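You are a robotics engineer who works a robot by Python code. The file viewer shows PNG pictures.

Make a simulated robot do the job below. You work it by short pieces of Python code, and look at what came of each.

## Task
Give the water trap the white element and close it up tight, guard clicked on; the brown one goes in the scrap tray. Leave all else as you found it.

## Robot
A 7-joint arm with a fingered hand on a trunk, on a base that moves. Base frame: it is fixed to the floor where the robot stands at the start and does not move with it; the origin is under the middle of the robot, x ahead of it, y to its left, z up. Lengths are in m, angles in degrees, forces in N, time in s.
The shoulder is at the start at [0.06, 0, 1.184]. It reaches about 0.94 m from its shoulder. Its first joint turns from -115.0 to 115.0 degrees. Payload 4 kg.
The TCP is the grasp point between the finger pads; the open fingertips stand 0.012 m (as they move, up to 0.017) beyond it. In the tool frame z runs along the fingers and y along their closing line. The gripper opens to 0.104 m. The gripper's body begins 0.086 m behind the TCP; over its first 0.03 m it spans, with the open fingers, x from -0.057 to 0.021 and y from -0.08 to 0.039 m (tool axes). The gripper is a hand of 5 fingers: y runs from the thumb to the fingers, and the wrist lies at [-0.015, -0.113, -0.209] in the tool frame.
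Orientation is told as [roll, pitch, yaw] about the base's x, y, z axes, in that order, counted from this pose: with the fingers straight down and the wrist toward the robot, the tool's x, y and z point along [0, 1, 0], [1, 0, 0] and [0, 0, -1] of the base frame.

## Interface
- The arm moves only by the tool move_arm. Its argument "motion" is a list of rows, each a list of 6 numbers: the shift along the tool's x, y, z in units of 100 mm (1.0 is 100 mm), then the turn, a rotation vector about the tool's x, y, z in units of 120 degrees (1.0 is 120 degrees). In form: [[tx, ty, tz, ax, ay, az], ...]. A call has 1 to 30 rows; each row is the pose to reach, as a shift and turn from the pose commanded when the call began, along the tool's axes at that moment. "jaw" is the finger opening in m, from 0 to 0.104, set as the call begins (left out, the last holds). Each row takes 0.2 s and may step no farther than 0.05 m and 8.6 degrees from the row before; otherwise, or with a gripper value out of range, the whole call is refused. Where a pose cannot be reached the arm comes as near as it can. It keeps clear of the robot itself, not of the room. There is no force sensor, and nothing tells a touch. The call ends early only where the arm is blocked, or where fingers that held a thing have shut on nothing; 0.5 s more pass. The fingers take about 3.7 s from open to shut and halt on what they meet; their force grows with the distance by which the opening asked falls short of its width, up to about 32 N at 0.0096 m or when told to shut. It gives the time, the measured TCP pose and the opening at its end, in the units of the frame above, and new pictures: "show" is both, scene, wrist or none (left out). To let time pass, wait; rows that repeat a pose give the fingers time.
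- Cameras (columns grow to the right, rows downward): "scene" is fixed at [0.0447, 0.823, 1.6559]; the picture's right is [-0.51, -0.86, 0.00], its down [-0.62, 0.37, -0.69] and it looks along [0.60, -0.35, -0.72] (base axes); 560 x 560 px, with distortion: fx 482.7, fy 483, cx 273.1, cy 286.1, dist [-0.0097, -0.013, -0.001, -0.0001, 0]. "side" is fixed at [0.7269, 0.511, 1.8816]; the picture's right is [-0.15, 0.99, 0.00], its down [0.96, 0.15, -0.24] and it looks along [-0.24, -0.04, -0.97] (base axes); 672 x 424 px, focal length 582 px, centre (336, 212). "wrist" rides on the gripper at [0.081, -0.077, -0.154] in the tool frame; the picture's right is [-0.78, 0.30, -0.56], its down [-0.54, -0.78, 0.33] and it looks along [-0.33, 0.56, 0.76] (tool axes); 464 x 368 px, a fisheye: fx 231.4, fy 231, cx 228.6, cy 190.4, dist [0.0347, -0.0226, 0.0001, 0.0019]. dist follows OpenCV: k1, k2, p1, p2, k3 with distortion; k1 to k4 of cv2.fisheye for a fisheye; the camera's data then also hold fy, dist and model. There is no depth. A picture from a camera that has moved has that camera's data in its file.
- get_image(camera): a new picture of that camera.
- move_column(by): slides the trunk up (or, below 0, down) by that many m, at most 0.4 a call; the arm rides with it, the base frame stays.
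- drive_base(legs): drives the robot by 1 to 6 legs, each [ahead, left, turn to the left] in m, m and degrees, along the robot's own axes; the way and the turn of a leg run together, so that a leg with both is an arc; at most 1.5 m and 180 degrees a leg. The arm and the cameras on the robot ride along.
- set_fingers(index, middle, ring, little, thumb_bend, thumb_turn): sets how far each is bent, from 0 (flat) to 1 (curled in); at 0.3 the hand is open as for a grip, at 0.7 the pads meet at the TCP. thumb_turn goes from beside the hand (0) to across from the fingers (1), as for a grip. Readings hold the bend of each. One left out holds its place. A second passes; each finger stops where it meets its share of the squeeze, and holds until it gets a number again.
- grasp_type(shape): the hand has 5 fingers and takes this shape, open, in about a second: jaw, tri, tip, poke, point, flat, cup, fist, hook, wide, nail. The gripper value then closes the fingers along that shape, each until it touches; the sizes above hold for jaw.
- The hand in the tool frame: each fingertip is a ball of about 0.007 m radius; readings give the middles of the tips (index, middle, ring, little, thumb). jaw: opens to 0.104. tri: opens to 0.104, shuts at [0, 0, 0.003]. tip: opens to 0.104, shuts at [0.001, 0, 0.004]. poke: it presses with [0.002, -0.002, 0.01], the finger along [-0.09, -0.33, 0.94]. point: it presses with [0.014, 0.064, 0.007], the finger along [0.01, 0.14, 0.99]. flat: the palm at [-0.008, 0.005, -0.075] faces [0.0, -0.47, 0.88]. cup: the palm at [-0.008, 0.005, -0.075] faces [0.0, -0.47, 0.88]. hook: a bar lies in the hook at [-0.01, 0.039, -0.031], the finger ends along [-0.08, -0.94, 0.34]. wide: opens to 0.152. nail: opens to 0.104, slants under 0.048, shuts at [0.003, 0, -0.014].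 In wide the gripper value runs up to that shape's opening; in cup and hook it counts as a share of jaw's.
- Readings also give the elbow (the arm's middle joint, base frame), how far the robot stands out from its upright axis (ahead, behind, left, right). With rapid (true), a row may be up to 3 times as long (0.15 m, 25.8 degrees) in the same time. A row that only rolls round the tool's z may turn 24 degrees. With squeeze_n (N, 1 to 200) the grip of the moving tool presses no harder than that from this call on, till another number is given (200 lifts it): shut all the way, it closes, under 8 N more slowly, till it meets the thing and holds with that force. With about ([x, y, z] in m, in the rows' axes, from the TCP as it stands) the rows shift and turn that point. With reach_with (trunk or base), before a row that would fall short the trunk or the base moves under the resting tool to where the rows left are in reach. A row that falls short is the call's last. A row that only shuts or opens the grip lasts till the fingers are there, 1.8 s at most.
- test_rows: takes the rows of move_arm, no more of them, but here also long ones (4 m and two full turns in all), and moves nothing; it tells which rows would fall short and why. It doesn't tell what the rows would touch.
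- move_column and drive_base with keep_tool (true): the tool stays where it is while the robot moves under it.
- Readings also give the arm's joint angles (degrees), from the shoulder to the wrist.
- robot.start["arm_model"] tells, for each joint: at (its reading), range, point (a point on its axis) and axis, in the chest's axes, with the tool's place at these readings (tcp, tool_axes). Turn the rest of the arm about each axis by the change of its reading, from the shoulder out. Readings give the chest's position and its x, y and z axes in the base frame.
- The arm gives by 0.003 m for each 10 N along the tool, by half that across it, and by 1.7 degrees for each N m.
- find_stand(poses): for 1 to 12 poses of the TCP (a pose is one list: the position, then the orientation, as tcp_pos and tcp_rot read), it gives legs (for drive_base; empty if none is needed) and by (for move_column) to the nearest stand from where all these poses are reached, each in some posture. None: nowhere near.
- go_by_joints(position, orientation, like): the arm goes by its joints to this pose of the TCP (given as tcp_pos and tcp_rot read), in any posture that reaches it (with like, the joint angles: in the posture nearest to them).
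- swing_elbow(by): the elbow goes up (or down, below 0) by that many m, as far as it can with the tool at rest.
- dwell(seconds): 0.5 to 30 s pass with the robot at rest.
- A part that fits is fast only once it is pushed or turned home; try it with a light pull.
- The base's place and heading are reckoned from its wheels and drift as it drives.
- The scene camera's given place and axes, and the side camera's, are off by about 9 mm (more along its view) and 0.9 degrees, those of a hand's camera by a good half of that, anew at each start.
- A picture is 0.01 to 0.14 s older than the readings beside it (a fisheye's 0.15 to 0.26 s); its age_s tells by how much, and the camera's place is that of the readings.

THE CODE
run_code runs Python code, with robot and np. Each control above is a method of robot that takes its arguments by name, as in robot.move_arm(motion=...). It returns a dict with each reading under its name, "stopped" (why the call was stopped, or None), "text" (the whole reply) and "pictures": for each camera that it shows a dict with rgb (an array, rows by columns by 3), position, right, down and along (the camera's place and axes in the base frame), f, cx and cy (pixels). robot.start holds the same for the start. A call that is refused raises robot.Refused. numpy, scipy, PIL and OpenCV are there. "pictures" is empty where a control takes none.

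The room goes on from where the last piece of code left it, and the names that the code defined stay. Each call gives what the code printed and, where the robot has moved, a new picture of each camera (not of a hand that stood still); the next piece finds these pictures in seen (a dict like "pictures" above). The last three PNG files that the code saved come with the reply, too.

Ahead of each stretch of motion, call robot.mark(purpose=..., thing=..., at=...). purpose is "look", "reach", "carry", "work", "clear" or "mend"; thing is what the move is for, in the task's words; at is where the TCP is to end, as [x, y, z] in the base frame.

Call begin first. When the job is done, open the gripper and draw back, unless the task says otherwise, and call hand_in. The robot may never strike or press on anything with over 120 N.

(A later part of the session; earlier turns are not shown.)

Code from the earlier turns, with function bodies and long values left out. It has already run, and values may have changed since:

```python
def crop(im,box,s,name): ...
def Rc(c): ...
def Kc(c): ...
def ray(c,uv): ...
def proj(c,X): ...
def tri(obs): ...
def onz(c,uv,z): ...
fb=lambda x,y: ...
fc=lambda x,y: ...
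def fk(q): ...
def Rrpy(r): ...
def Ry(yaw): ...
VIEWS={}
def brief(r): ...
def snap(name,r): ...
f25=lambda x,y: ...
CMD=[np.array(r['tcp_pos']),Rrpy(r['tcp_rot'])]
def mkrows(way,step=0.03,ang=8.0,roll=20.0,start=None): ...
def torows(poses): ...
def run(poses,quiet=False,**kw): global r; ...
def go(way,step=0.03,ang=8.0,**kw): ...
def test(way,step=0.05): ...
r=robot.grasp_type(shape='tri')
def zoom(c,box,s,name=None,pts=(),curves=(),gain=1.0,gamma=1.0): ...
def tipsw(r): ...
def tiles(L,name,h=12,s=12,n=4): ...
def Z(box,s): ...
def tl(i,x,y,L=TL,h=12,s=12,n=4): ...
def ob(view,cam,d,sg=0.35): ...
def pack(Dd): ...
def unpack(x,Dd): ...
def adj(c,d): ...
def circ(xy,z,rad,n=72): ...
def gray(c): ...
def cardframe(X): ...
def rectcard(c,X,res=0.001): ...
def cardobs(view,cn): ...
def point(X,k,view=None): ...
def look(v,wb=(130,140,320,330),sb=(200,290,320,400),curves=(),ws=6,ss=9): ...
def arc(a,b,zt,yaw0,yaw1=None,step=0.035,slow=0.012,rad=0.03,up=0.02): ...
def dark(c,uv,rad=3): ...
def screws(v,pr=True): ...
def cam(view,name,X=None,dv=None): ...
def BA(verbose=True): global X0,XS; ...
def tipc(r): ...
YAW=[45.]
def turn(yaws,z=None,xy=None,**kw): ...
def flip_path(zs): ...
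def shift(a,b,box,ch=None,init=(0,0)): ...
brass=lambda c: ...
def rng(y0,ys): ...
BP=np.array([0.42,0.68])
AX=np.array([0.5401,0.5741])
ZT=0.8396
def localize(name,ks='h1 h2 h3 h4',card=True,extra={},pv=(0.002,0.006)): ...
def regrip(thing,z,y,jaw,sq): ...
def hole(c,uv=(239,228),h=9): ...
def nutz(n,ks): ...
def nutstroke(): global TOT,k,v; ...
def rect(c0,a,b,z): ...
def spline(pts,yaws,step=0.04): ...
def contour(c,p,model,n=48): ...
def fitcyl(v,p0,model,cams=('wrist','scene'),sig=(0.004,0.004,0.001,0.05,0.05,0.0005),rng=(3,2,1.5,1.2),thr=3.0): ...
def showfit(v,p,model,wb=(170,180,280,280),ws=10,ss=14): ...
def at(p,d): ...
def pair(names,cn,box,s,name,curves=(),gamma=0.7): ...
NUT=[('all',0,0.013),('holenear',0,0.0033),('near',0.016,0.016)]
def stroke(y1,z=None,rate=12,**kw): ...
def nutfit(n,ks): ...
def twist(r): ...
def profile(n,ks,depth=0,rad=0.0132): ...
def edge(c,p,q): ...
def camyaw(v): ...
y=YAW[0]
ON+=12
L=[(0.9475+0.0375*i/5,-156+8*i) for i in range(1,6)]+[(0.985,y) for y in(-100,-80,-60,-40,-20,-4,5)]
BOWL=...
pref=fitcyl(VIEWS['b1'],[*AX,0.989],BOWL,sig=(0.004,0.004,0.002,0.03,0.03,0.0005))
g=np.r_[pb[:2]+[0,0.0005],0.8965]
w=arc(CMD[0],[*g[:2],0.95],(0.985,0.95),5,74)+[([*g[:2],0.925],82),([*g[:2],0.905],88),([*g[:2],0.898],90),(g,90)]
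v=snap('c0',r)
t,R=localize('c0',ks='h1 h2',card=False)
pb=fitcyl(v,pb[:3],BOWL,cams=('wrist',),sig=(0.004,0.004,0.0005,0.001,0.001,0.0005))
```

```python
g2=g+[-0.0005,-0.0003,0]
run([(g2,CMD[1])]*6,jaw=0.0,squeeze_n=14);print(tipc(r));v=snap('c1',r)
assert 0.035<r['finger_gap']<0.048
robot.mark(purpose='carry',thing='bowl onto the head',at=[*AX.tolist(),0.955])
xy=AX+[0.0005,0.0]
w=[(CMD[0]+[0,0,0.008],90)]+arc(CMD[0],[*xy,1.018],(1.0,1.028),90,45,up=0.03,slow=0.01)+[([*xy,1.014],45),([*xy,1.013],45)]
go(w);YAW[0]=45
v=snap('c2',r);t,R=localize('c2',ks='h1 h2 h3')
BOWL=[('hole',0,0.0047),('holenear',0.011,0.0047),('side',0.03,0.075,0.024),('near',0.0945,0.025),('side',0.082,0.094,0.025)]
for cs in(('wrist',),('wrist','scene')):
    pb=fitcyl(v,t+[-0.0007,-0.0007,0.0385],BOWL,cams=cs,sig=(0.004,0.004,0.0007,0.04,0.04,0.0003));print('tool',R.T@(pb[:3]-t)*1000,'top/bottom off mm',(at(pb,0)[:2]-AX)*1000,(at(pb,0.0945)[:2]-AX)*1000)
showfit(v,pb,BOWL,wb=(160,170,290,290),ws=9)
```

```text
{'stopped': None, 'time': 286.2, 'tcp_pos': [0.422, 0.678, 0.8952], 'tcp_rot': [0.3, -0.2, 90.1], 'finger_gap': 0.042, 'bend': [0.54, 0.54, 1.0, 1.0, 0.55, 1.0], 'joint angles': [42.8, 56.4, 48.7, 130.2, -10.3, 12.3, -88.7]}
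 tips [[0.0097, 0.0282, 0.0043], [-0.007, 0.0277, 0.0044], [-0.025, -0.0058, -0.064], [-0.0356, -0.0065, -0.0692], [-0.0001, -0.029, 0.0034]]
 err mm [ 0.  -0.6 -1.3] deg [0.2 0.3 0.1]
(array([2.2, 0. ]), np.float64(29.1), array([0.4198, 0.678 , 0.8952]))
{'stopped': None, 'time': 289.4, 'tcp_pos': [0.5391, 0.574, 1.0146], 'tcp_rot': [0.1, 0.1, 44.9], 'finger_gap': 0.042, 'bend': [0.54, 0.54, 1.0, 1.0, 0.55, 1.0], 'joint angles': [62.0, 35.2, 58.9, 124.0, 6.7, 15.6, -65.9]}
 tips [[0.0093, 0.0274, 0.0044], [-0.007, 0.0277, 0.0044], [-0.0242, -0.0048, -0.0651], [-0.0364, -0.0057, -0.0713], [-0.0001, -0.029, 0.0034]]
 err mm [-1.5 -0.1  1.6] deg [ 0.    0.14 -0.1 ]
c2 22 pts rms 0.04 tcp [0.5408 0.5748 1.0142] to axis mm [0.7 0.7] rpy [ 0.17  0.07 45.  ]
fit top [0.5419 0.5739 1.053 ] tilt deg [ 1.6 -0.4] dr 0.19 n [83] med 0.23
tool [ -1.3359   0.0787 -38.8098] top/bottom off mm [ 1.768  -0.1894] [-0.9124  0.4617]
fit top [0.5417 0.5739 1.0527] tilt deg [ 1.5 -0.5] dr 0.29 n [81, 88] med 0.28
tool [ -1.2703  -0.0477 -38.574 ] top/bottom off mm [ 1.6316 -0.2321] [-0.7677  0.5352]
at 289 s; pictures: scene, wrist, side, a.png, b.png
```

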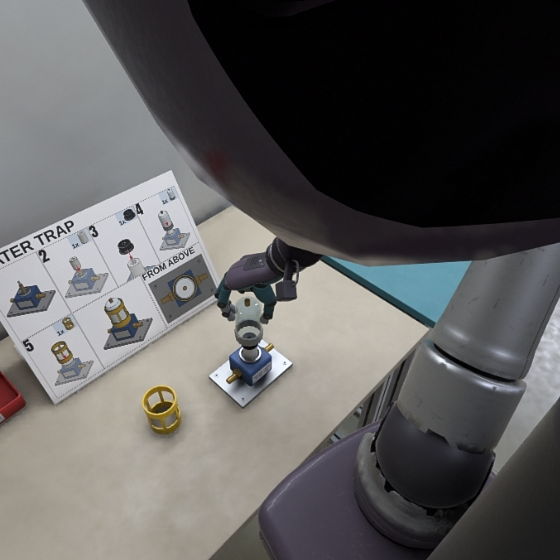

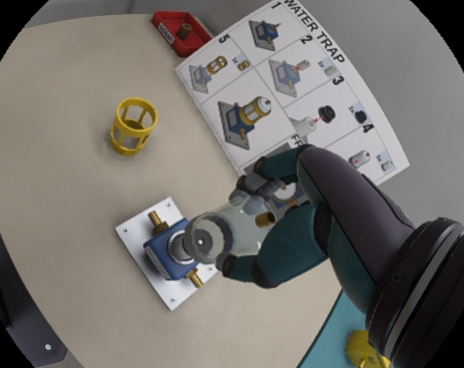

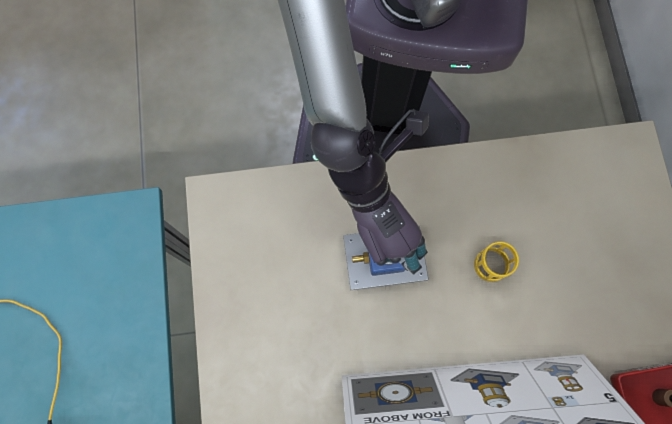

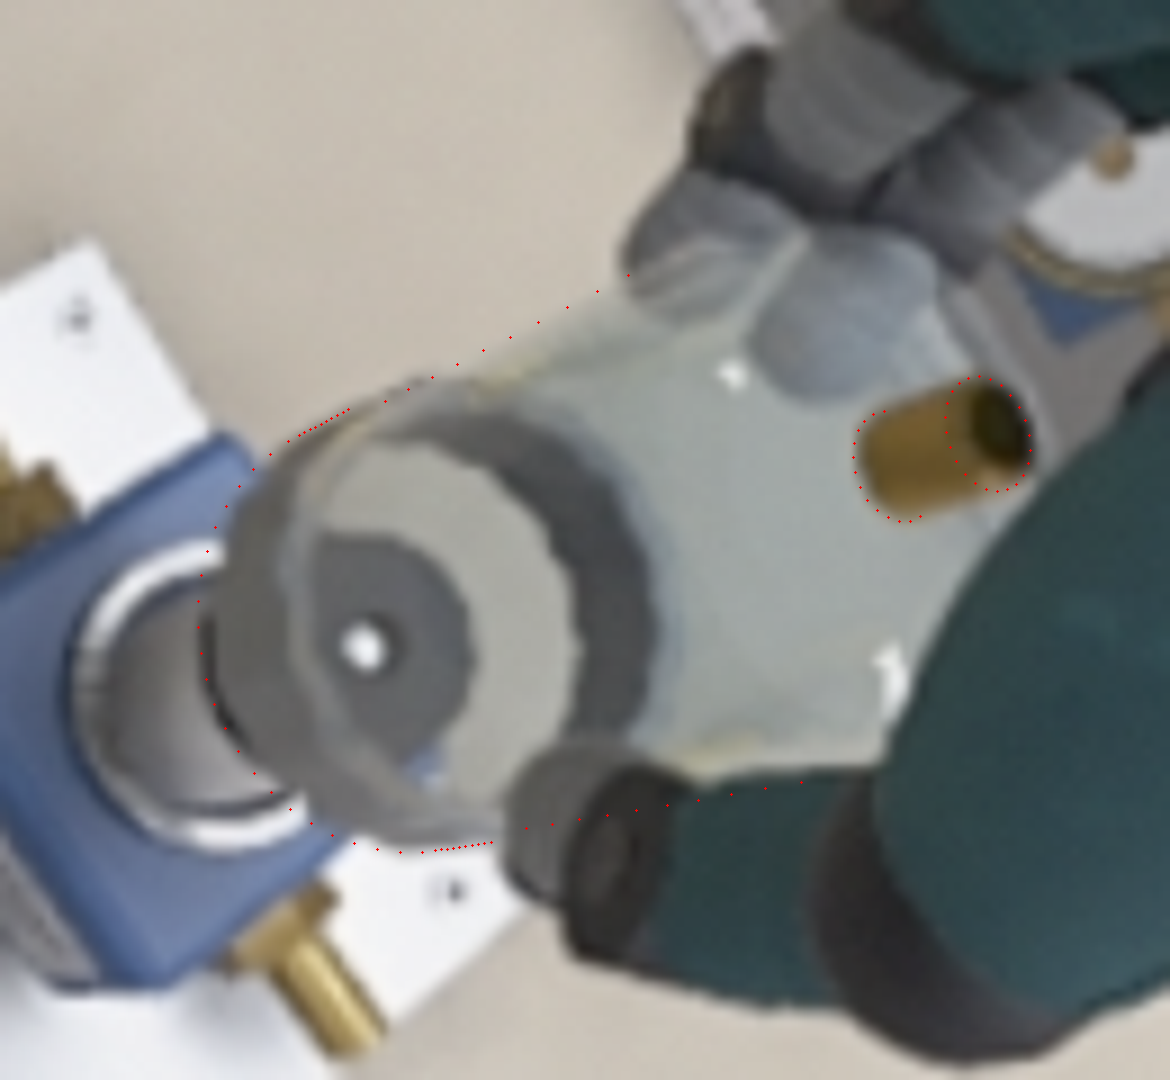

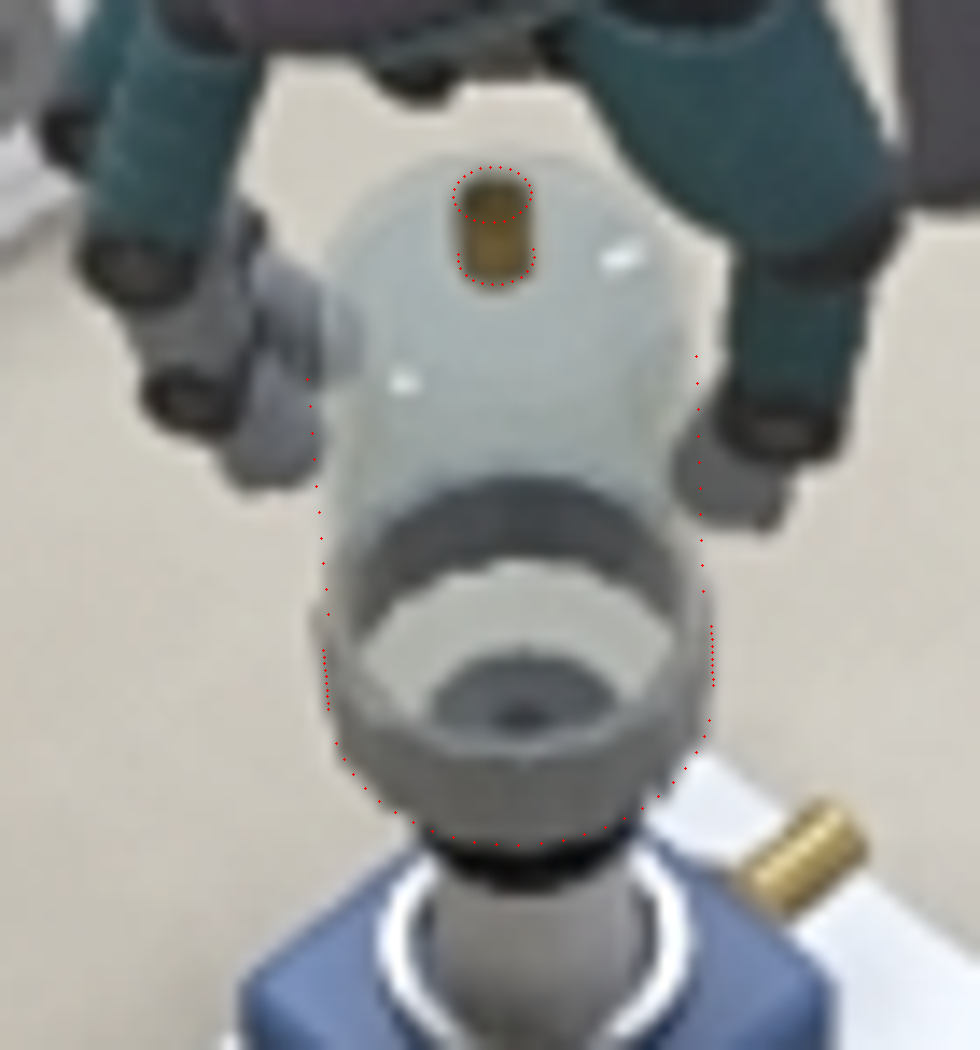

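```python
xy=xy+[0,-0.0003]
go([([*xy,0.968],45,0.012),([*xy,0.9635],45),([*xy,0.9625],45)])
v=snap('c3',r);t,R=localize('c3',ks='h1 h2 h3')
for n in('b1','b6','b11','b15','c3'):
    t,R=localize(n,ks='h1 h2 h3');pb=fitcyl(VIEWS[n],[*AX,t[2]+0.037],BOWL,sig=(0.004,0.004,0.002,0.04,0.04,0.0003));print(n,'tool',R.T@(pb[:3]-t)*1000,'top/bottom off mm',(at(pb,0)[:2]-AX)*1000,(at(pb,0.0945)[:2]-AX)*1000)
showfit(v,pb,BOWL,wb=(160,170,290,290),ws=9)
```

```text
{'stopped': None, 'time': 290.9, 'tcp_pos': [0.5403, 0.5745, 0.9628], 'tcp_rot': [0.1, 0.1, 44.9], 'finger_gap': 0.042, 'bend': [0.54, 0.54, 1.0, 1.0, 0.55, 1.0], 'joint angles': [56.4, 43.3, 51.8, 124.3, 3.1, 7.8, -67.7]}
 tips [[0.0093, 0.0274, 0.0044], [-0.007, 0.0277, 0.0044], [-0.0242, -0.0048, -0.0651], [-0.0364, -0.0057, -0.0713], [-0.0001, -0.029, 0.0034]]
 err mm [-0.3  0.7  0.3] deg [ 0.    0.14 -0.1 ]
c3 24 pts rms 0.06 tcp [0.5408 0.575  0.9646] to axis mm [0.7 0.9] rpy [ 0.16  0.02 45.09]
b1 24 pts rms 0.06 tcp [0.5397 0.5733 0.9507] to axis mm [-0.4 -0.8] rpy [ 0.05 -0.26 45.34]
fit top [0.541  0.5743 0.989 ] tilt deg [1.6 0.3] dr -0.37 n [80, 81] med 0.31
b1 tool [ -0.1714   1.8201 -38.257 ] top/bottom off mm [0.9109 0.1995] [-1.7998 -0.3121]
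b6 15 pts rms 0.07 tcp [0.5381 0.5749 0.954 ] to axis mm [-2.   0.8] rpy [ 0.    0.06 43.31]
fit top [0.5406 0.5738 0.9903] tilt deg [ 1.3 -2. ] dr -0.99 n [69, 86] med 0.27
b6 tool [ -2.5059   1.0813 -36.3062] top/bottom off mm [ 0.4861 -0.2974] [-1.5853  3.0329]
b11 25 pts rms 0.09 tcp [0.5382 0.5755 0.9566] to axis mm [-1.9  1.4] rpy [-0.09  0.31 45.57]
fit top [0.5409 0.5743 0.9916] tilt deg [ 0.8 -0.2] dr -0.01 n [70, 86] med 0.2
b11 tool [ -2.8302   0.8621 -35.0573] top/bottom off mm [0.8045 0.1704] [-0.4433  0.461 ]
b15 23 pts rms 0.06 tcp [0.5384 0.5747 0.9574] to axis mm [-1.7  0.6] rpy [-0.16  0.16 43.98]
fit top [0.5404 0.574  0.9935] tilt deg [ 0.4 -0.1] dr 0.33 n [76, 91] med 0.19
b15 tool [ -2.0105   0.9051 -36.1345] top/bottom off mm [ 0.3281 -0.0619] [-0.292   0.1218]
c3 24 pts rms 0.06 tcp [0.5408 0.575  0.9646] to axis mm [0.7 0.9] rpy [ 0.16  0.02 45.09]
fit top [0.543  0.5739 0.9987] tilt deg [ 2.6 -1.3] dr -0.78 n [46, 91] med 0.36
c3 tool [ -2.1913   0.7445 -34.0187] top/bottom off mm [ 2.8754 -0.2049] [-1.4387  1.8579]
at 291 s; pictures: scene, wrist, side, a.png, b.png
```

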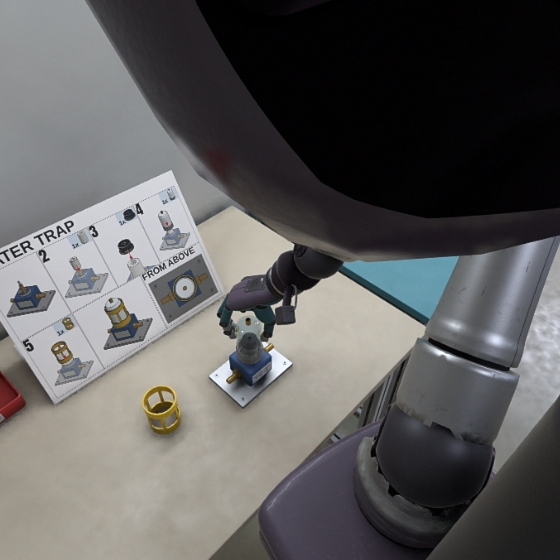

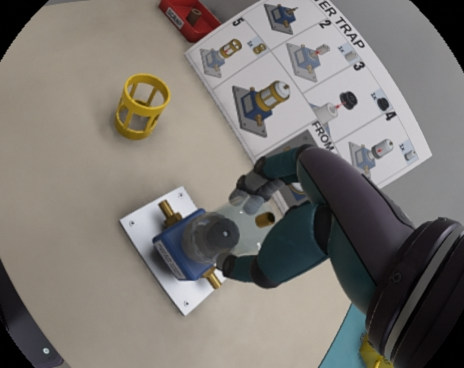

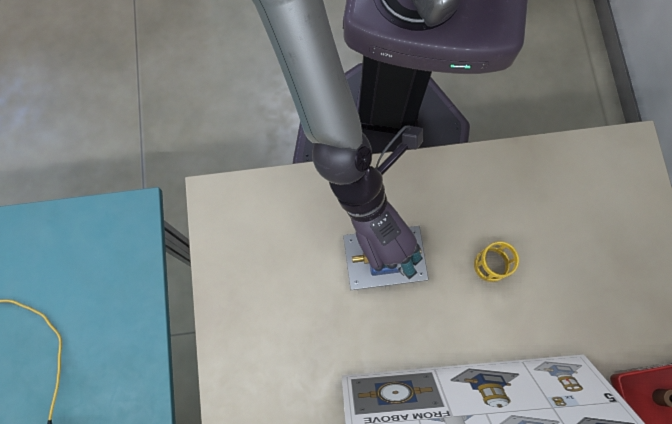

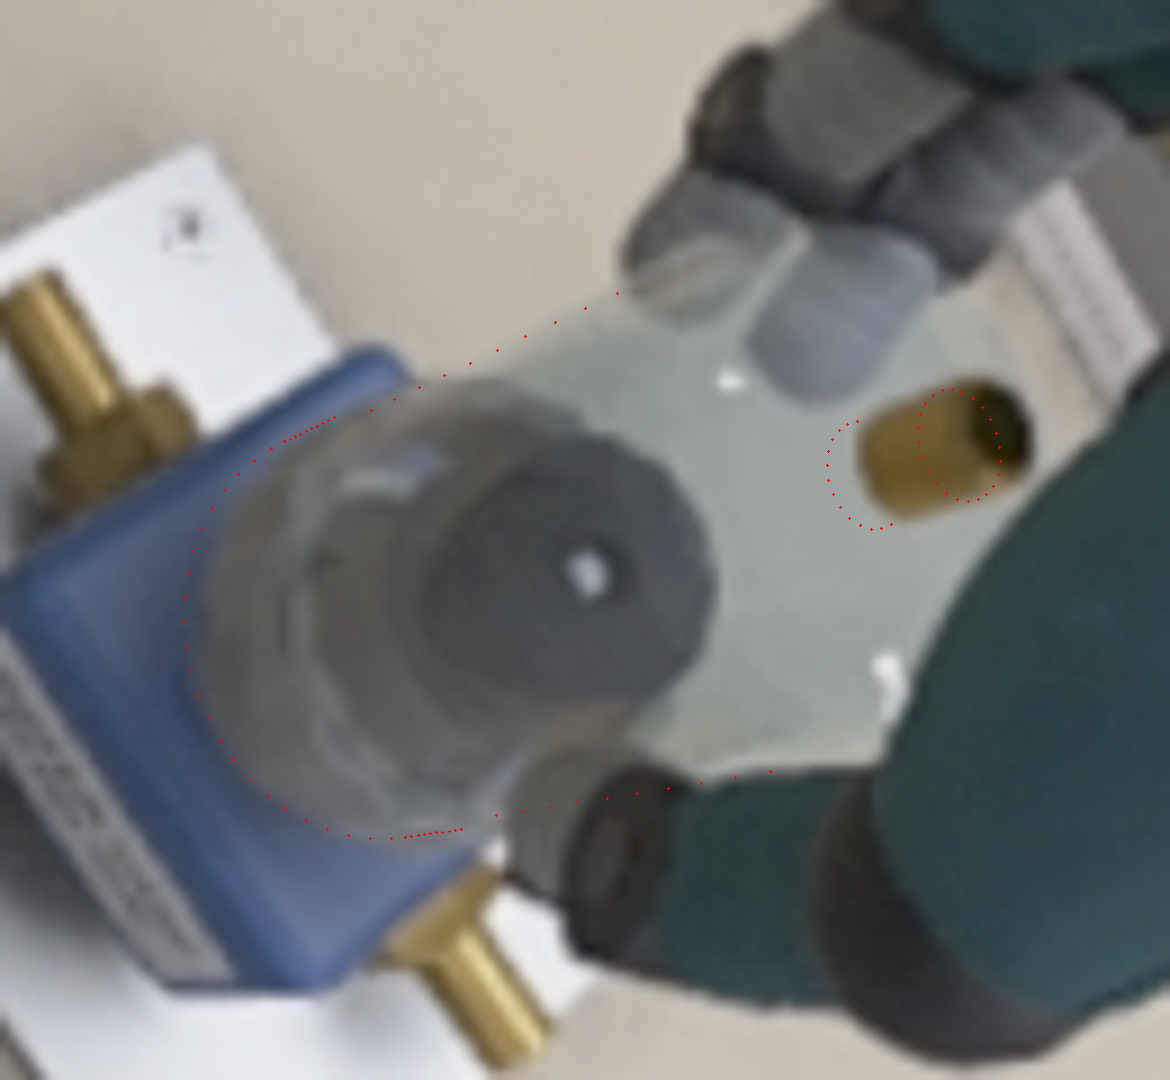

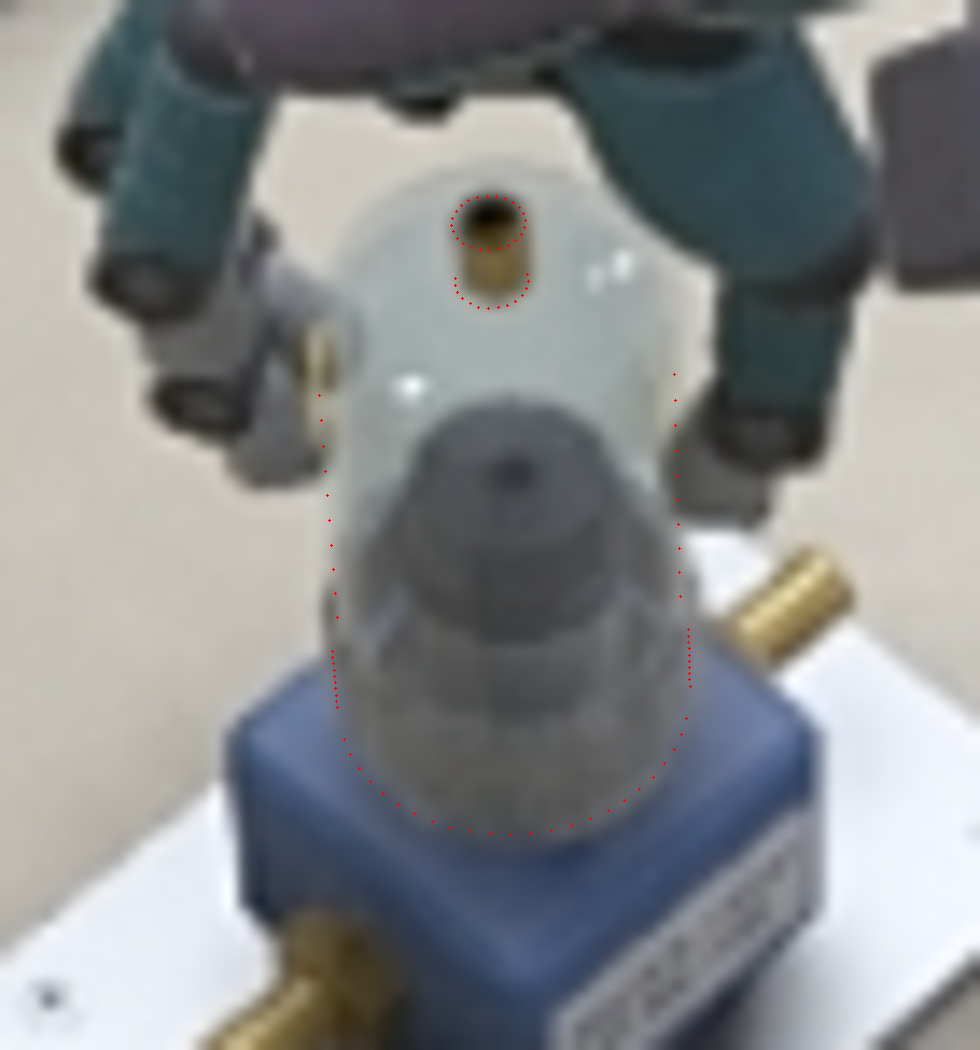

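```python
v=VIEWS['c3']
look(v)
pair(['b16','b17','b18','c3'],'scene',(215,300,305,390),5,'c.png')
for n in ['b1','b14','b15','b16','b17','b18','b19','c0','c1','c2','c3']:
    rr=VIEWS[n]['r'];print(n,rr['tcp_pos'],rr['tcp_rot'],rr['finger_gap'])
```

```text
b1 [0.5401, 0.5735, 0.9509] [0.2, -0.2, 45.3] 0.0352
b14 [0.5396, 0.573, 0.9551] [0.0, -0.2, -139.8] 0.0408
b15 [0.5383, 0.5745, 0.9581] [-0.2, 0.1, 45.2] 0.0377
b16 [0.54, 0.5725, 0.9629] [-0.2, 0.1, -165.0] 0.0395
b17 [0.4206, 0.6758, 0.9149] [-0.1, 0.1, 89.9] 0.0391
b18 [0.4205, 0.6796, 0.897] [-0.1, 0.0, 89.9] 0.0392
b19 [0.4211, 0.6793, 0.8956] [-0.1, 0.1, 89.9] 0.0681
c0 [0.4212, 0.6791, 0.8959] [0.2, -0.2, 90.2] 0.0668
c1 [0.422, 0.678, 0.8952] [0.3, -0.2, 90.1] 0.042
c2 [0.5391, 0.574, 1.0146] [0.1, 0.1, 44.9] 0.042
c3 [0.5403, 0.5745, 0.9628] [0.1, 0.1, 44.9] 0.042
at 291 s; pictures: a.png, b.png, c.png
```

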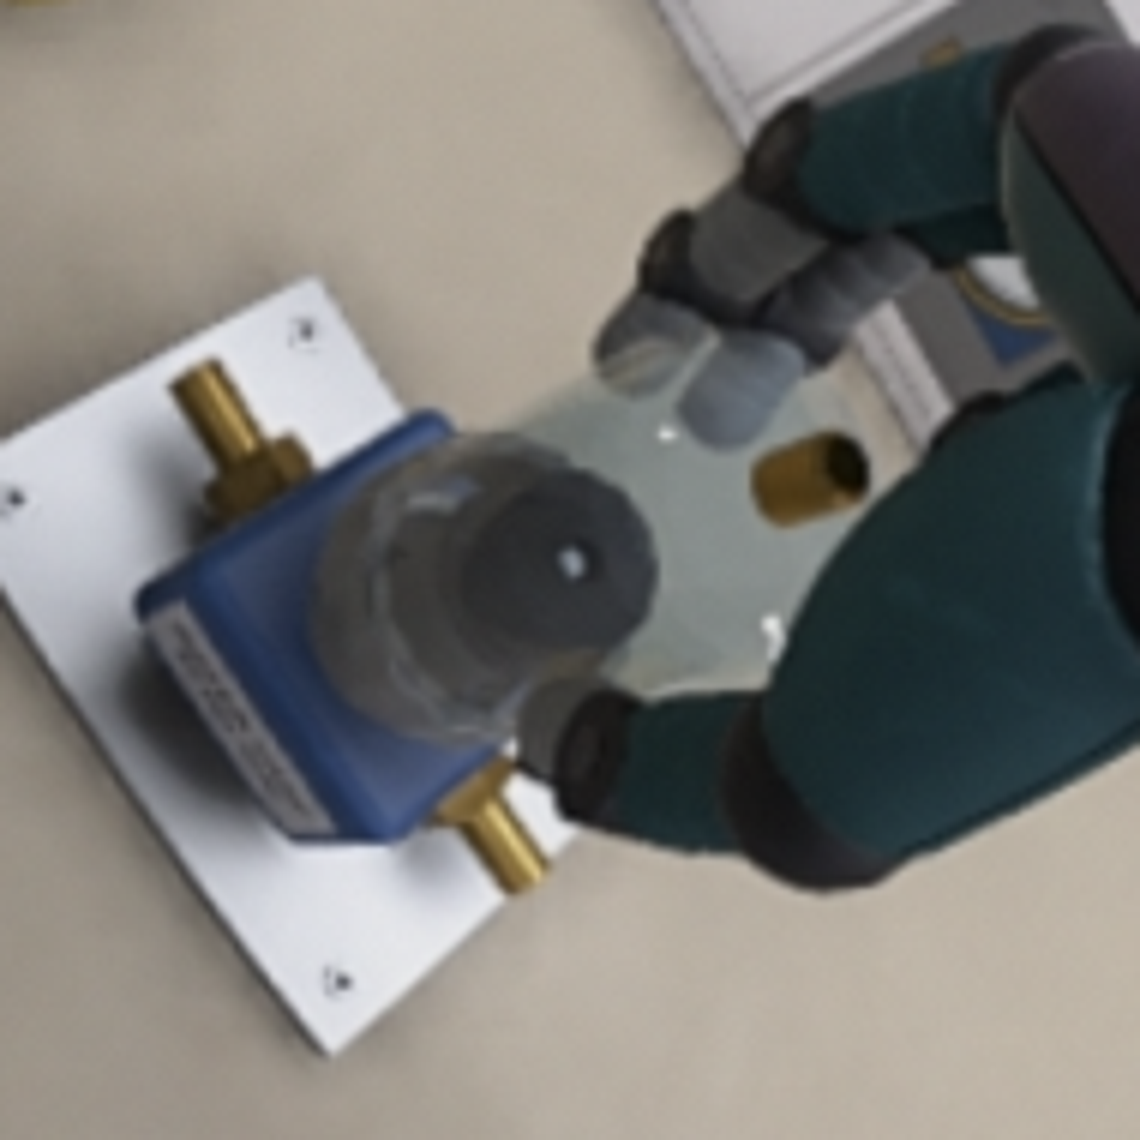

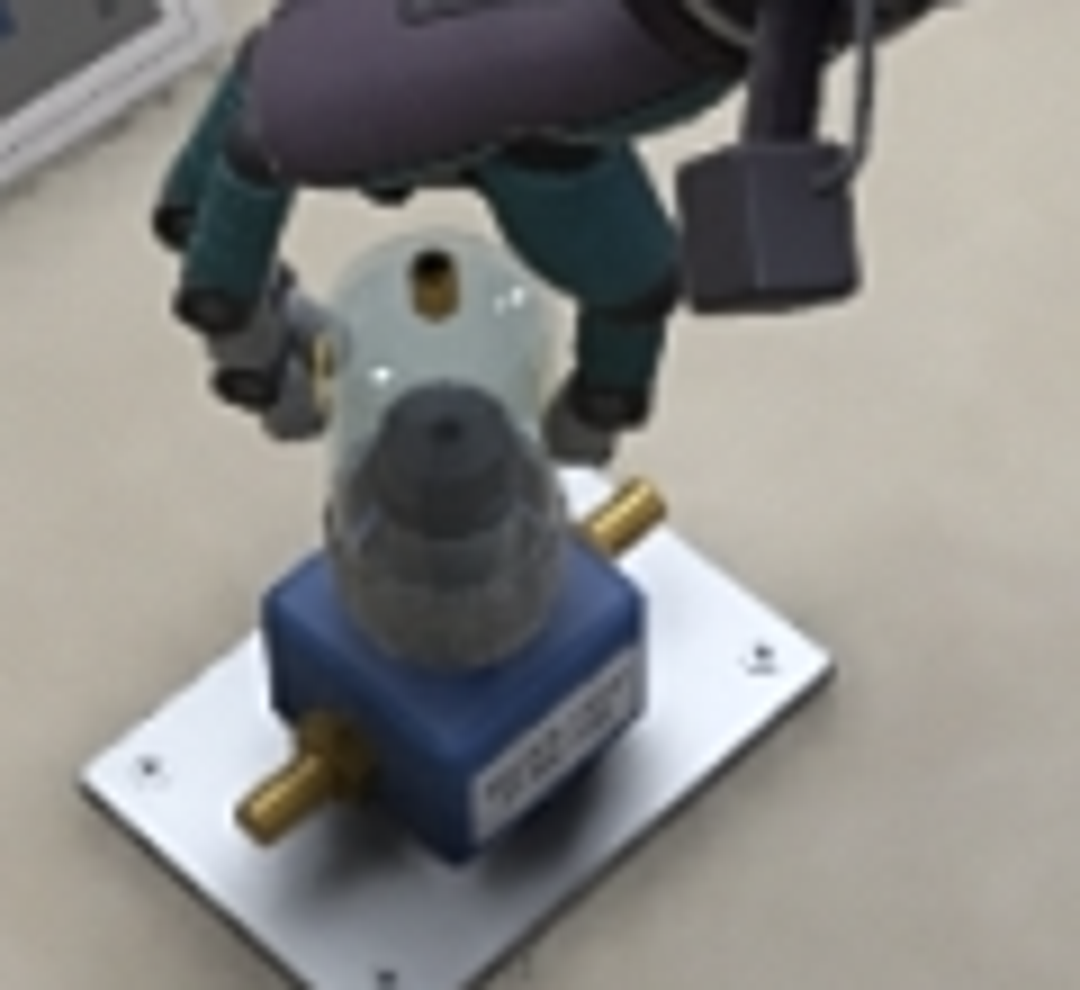

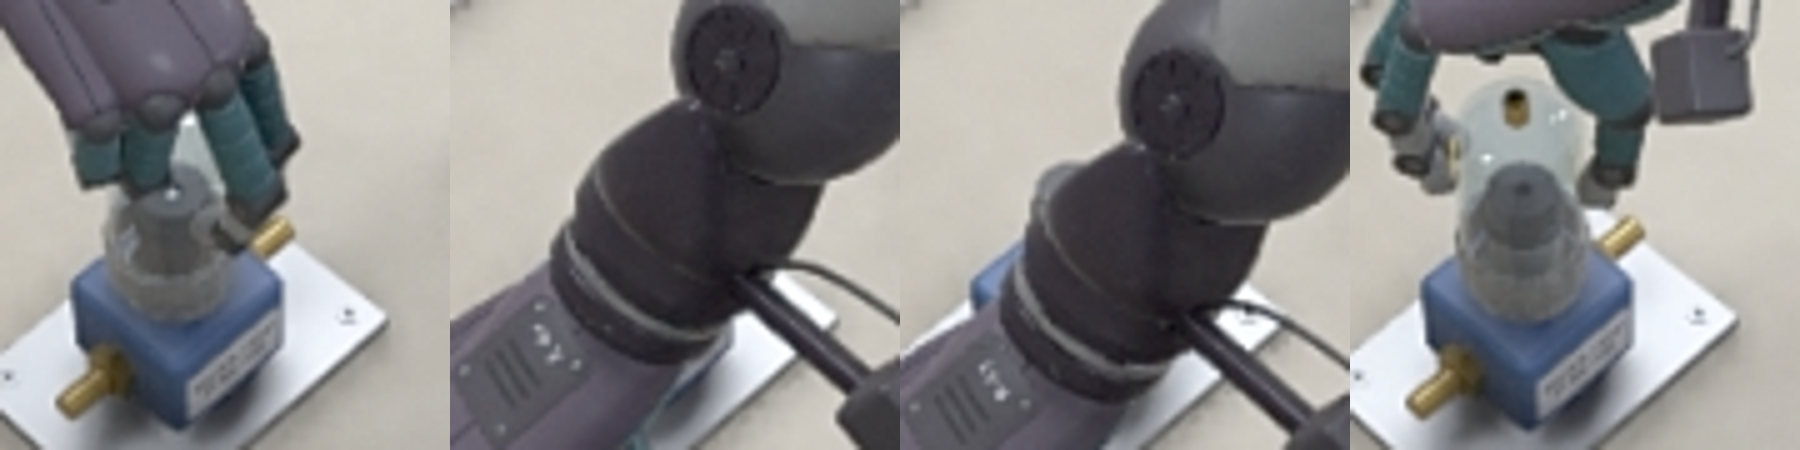

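```python
xy=AX+[0.0003,-0.0007]
robot.mark(purpose='carry',thing='bowl onto the thread of the water trap',at=[*xy.tolist(),0.9525])
run([(np.r_[xy,z],Ry(45)) for z in (0.9605,0.9585,0.9565,0.955,0.9537,0.9528,0.9525)])
v=snap('c4',r);t,R=localize('c4',ks='h1 h2 h3')
print(r['fingertips'],r['finger_gap'])
print('drain shift vs tight',shift(VIEWS['b1']['scene'],v['scene'],(244,320,254,332)), 'c3:',shift(VIEWS['b1']['scene'],VIEWS['c3']['scene'],(244,320,254,332)))
print('in hand',shift(VIEWS['c3']['wrist'],v['wrist'],(252,208,278,230)))
look(v)
```

```text
{'stopped': None, 'time': 292.5, 'tcp_pos': [0.5402, 0.5744, 0.9552], 'tcp_rot': [0.1, 0.0, 44.9], 'finger_gap': 0.0422, 'bend': [0.55, 0.54, 1.0, 1.0, 0.55, 1.0], 'joint angles': [55.8, 44.6, 50.8, 124.3, 2.5, 6.7, -68.0]}
 tips [[0.0093, 0.0274, 0.0044], [-0.0085, 0.0283, 0.0028], [-0.0242, -0.0048, -0.0651], [-0.0364, -0.0057, -0.0713], [0.0017, -0.0301, 0.0029]]
 err mm [-0.2  1.   2.7] deg [ 0.07  0.07 -0.1 ]
c4 24 pts rms 0.06 tcp [0.5398 0.5747 0.9549] to axis mm [-0.3  0.6] rpy [ 0.12  0.02 45.12]
[[0.0093, 0.0274, 0.0044], [-0.0085, 0.0283, 0.0028], [-0.0242, -0.0048, -0.0651], [-0.0364, -0.0057, -0.0713], [0.0017, -0.0301, 0.0029]] 0.0422
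drain shift vs tight (array([-0.0913, -1.5761]), 2.8) c3: (array([-0.6058, -4.7072]), 3.3)
in hand (array([-0.1195, -0.3757]), 6.0)
at 292 s; pictures: scene, wrist, side, a.png, b.png
```

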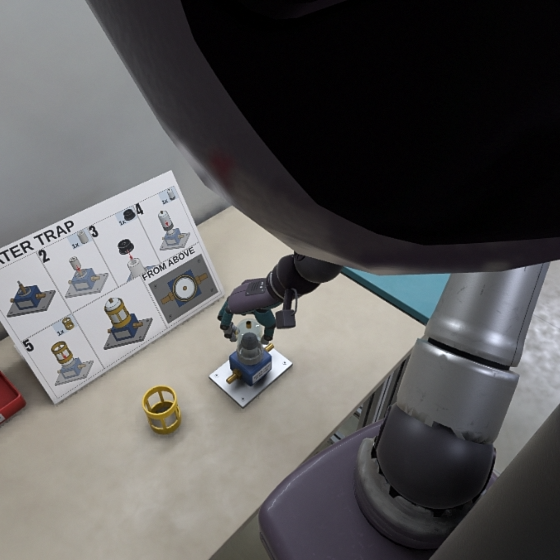

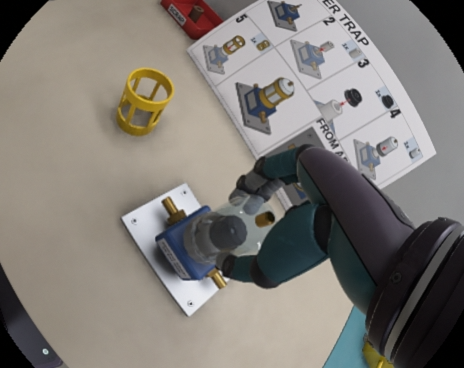

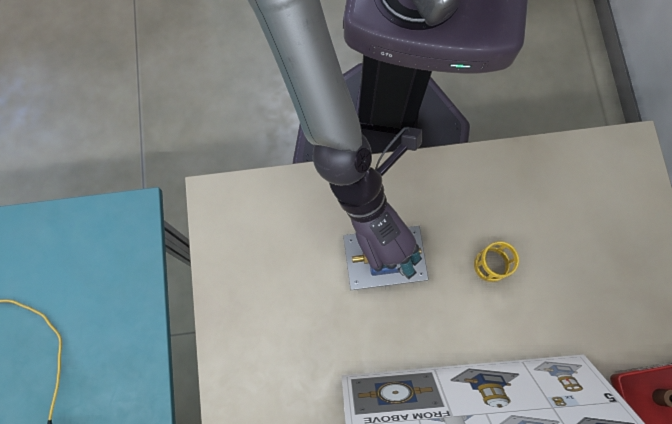

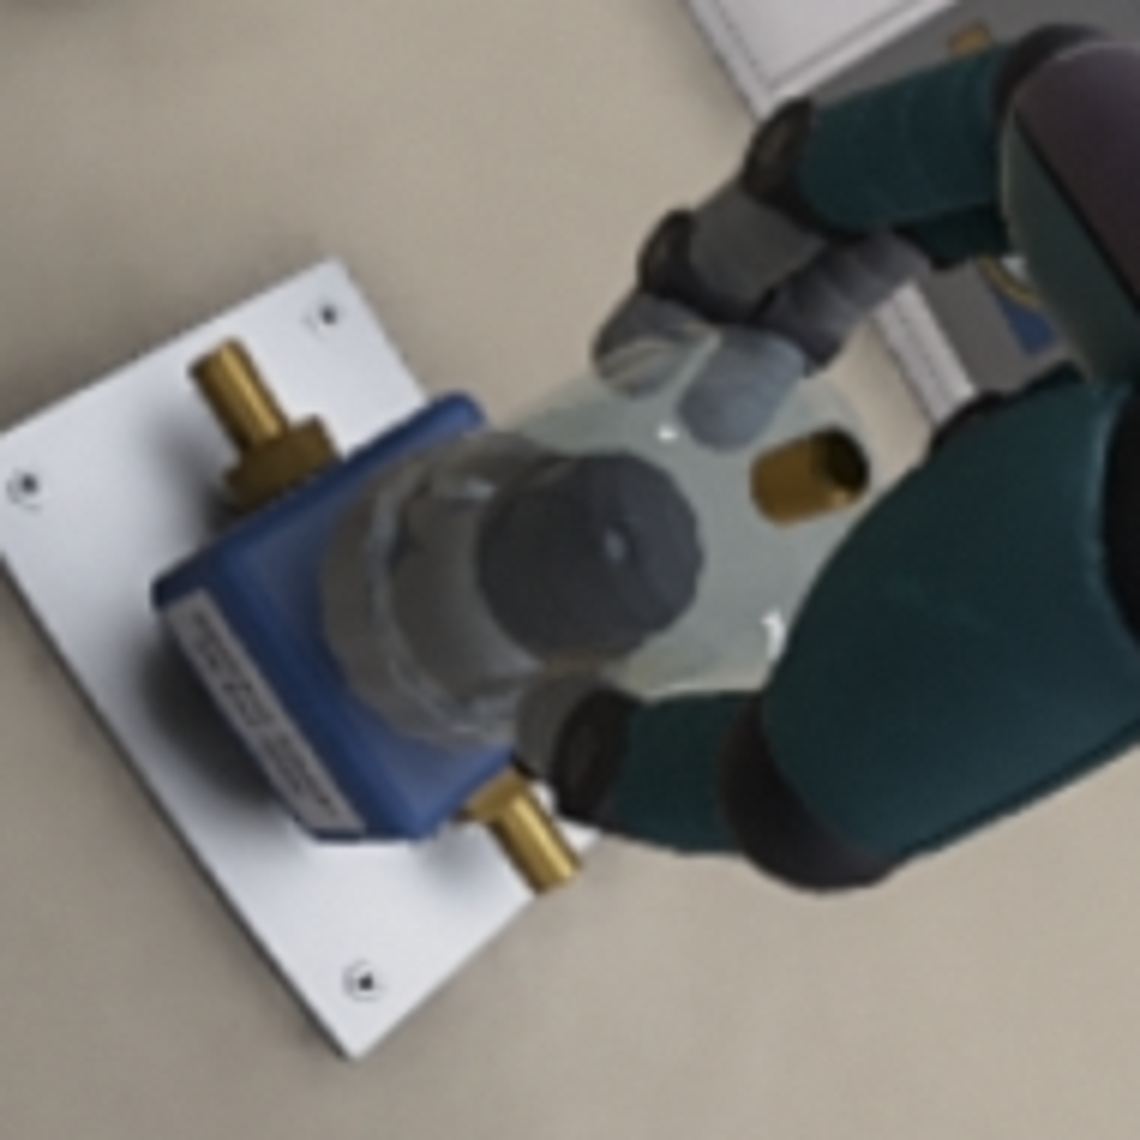

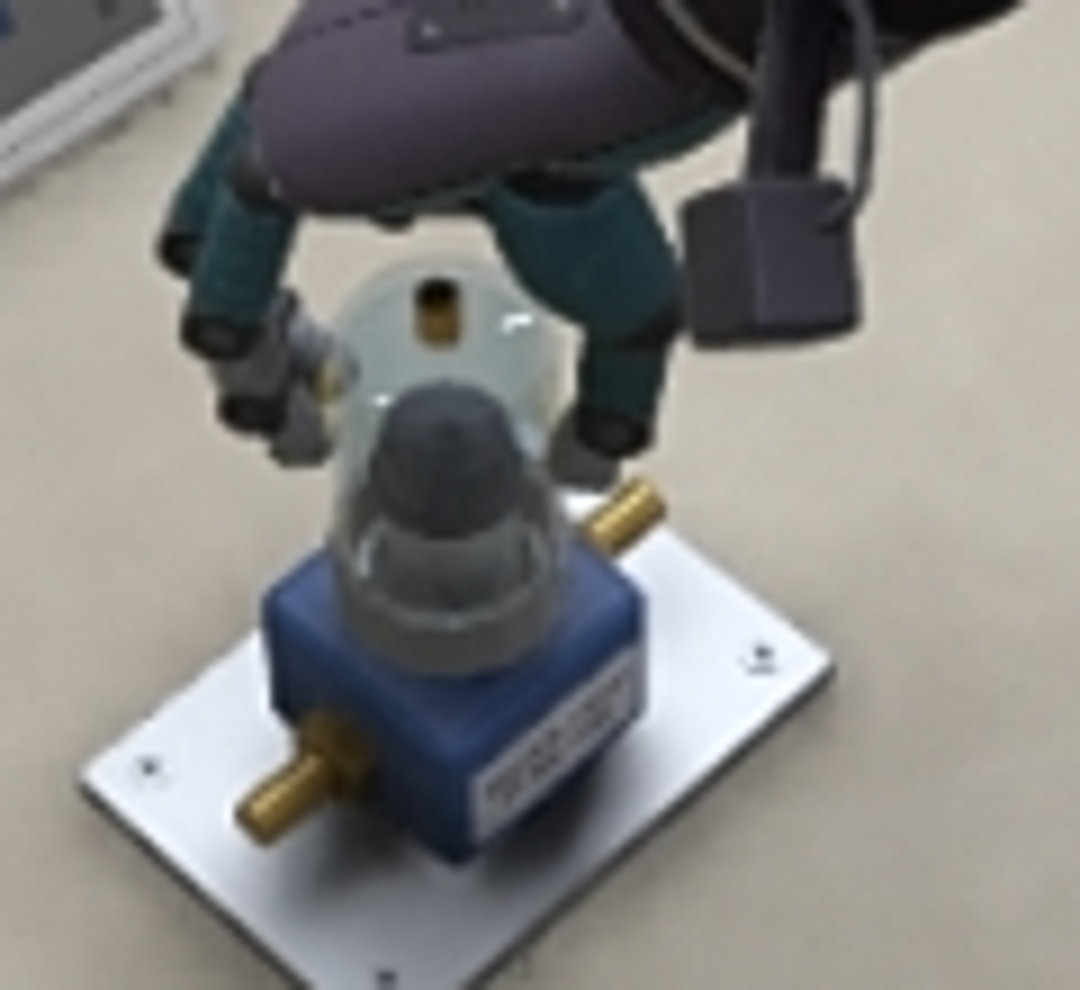

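```python
robot.mark(purpose='work',thing='bowl (screw it in clockwise)',at=[*AX.tolist(),0.953])
stroke(-140,z=0.953,rate=12)
v=snap('c5',r);t,R=localize('c5',ks='h1 h3 h4',card=False)
print('twist',twist(r))
print('in hand',shift(VIEWS['c4']['wrist'],v['wrist'],(252,208,278,230)))
look(v)
```

```text
{'stopped': None, 'time': 296.5, 'tcp_pos': [0.54, 0.5743, 0.9549], 'tcp_rot': [0.2, -0.2, -139.8], 'finger_gap': 0.0408, 'bend': [0.54, 0.54, 1.0, 1.0, 0.55, 1.0], 'joint angles': [10.9, 50.4, 33.7, 94.8, 142.3, -83.3, -1.4]}
 tips [[0.0088, 0.0278, 0.0042], [-0.0084, 0.0283, 0.0038], [-0.0249, -0.0037, -0.0662], [-0.0364, -0.0057, -0.0713], [0.0006, -0.0291, 0.0028]]
 err mm [-0.1  0.2  1.9] deg [-0.28  0.02  0.2 ]
 tipc (array([-0.6,  0.1]), np.float64(29.2), array([0.5395, 0.5747, 0.9549]))
c5 3 pts rms 0.16 tcp [0.5411 0.5737 0.9557] to axis mm [ 1.  -0.4] rpy [   0.08   -0.22 -138.42]
twist -0.4
in hand (array([0.6132, 0.1559]), 22.1)
at 296 s; pictures: scene, wrist, side, a.png, b.png
```

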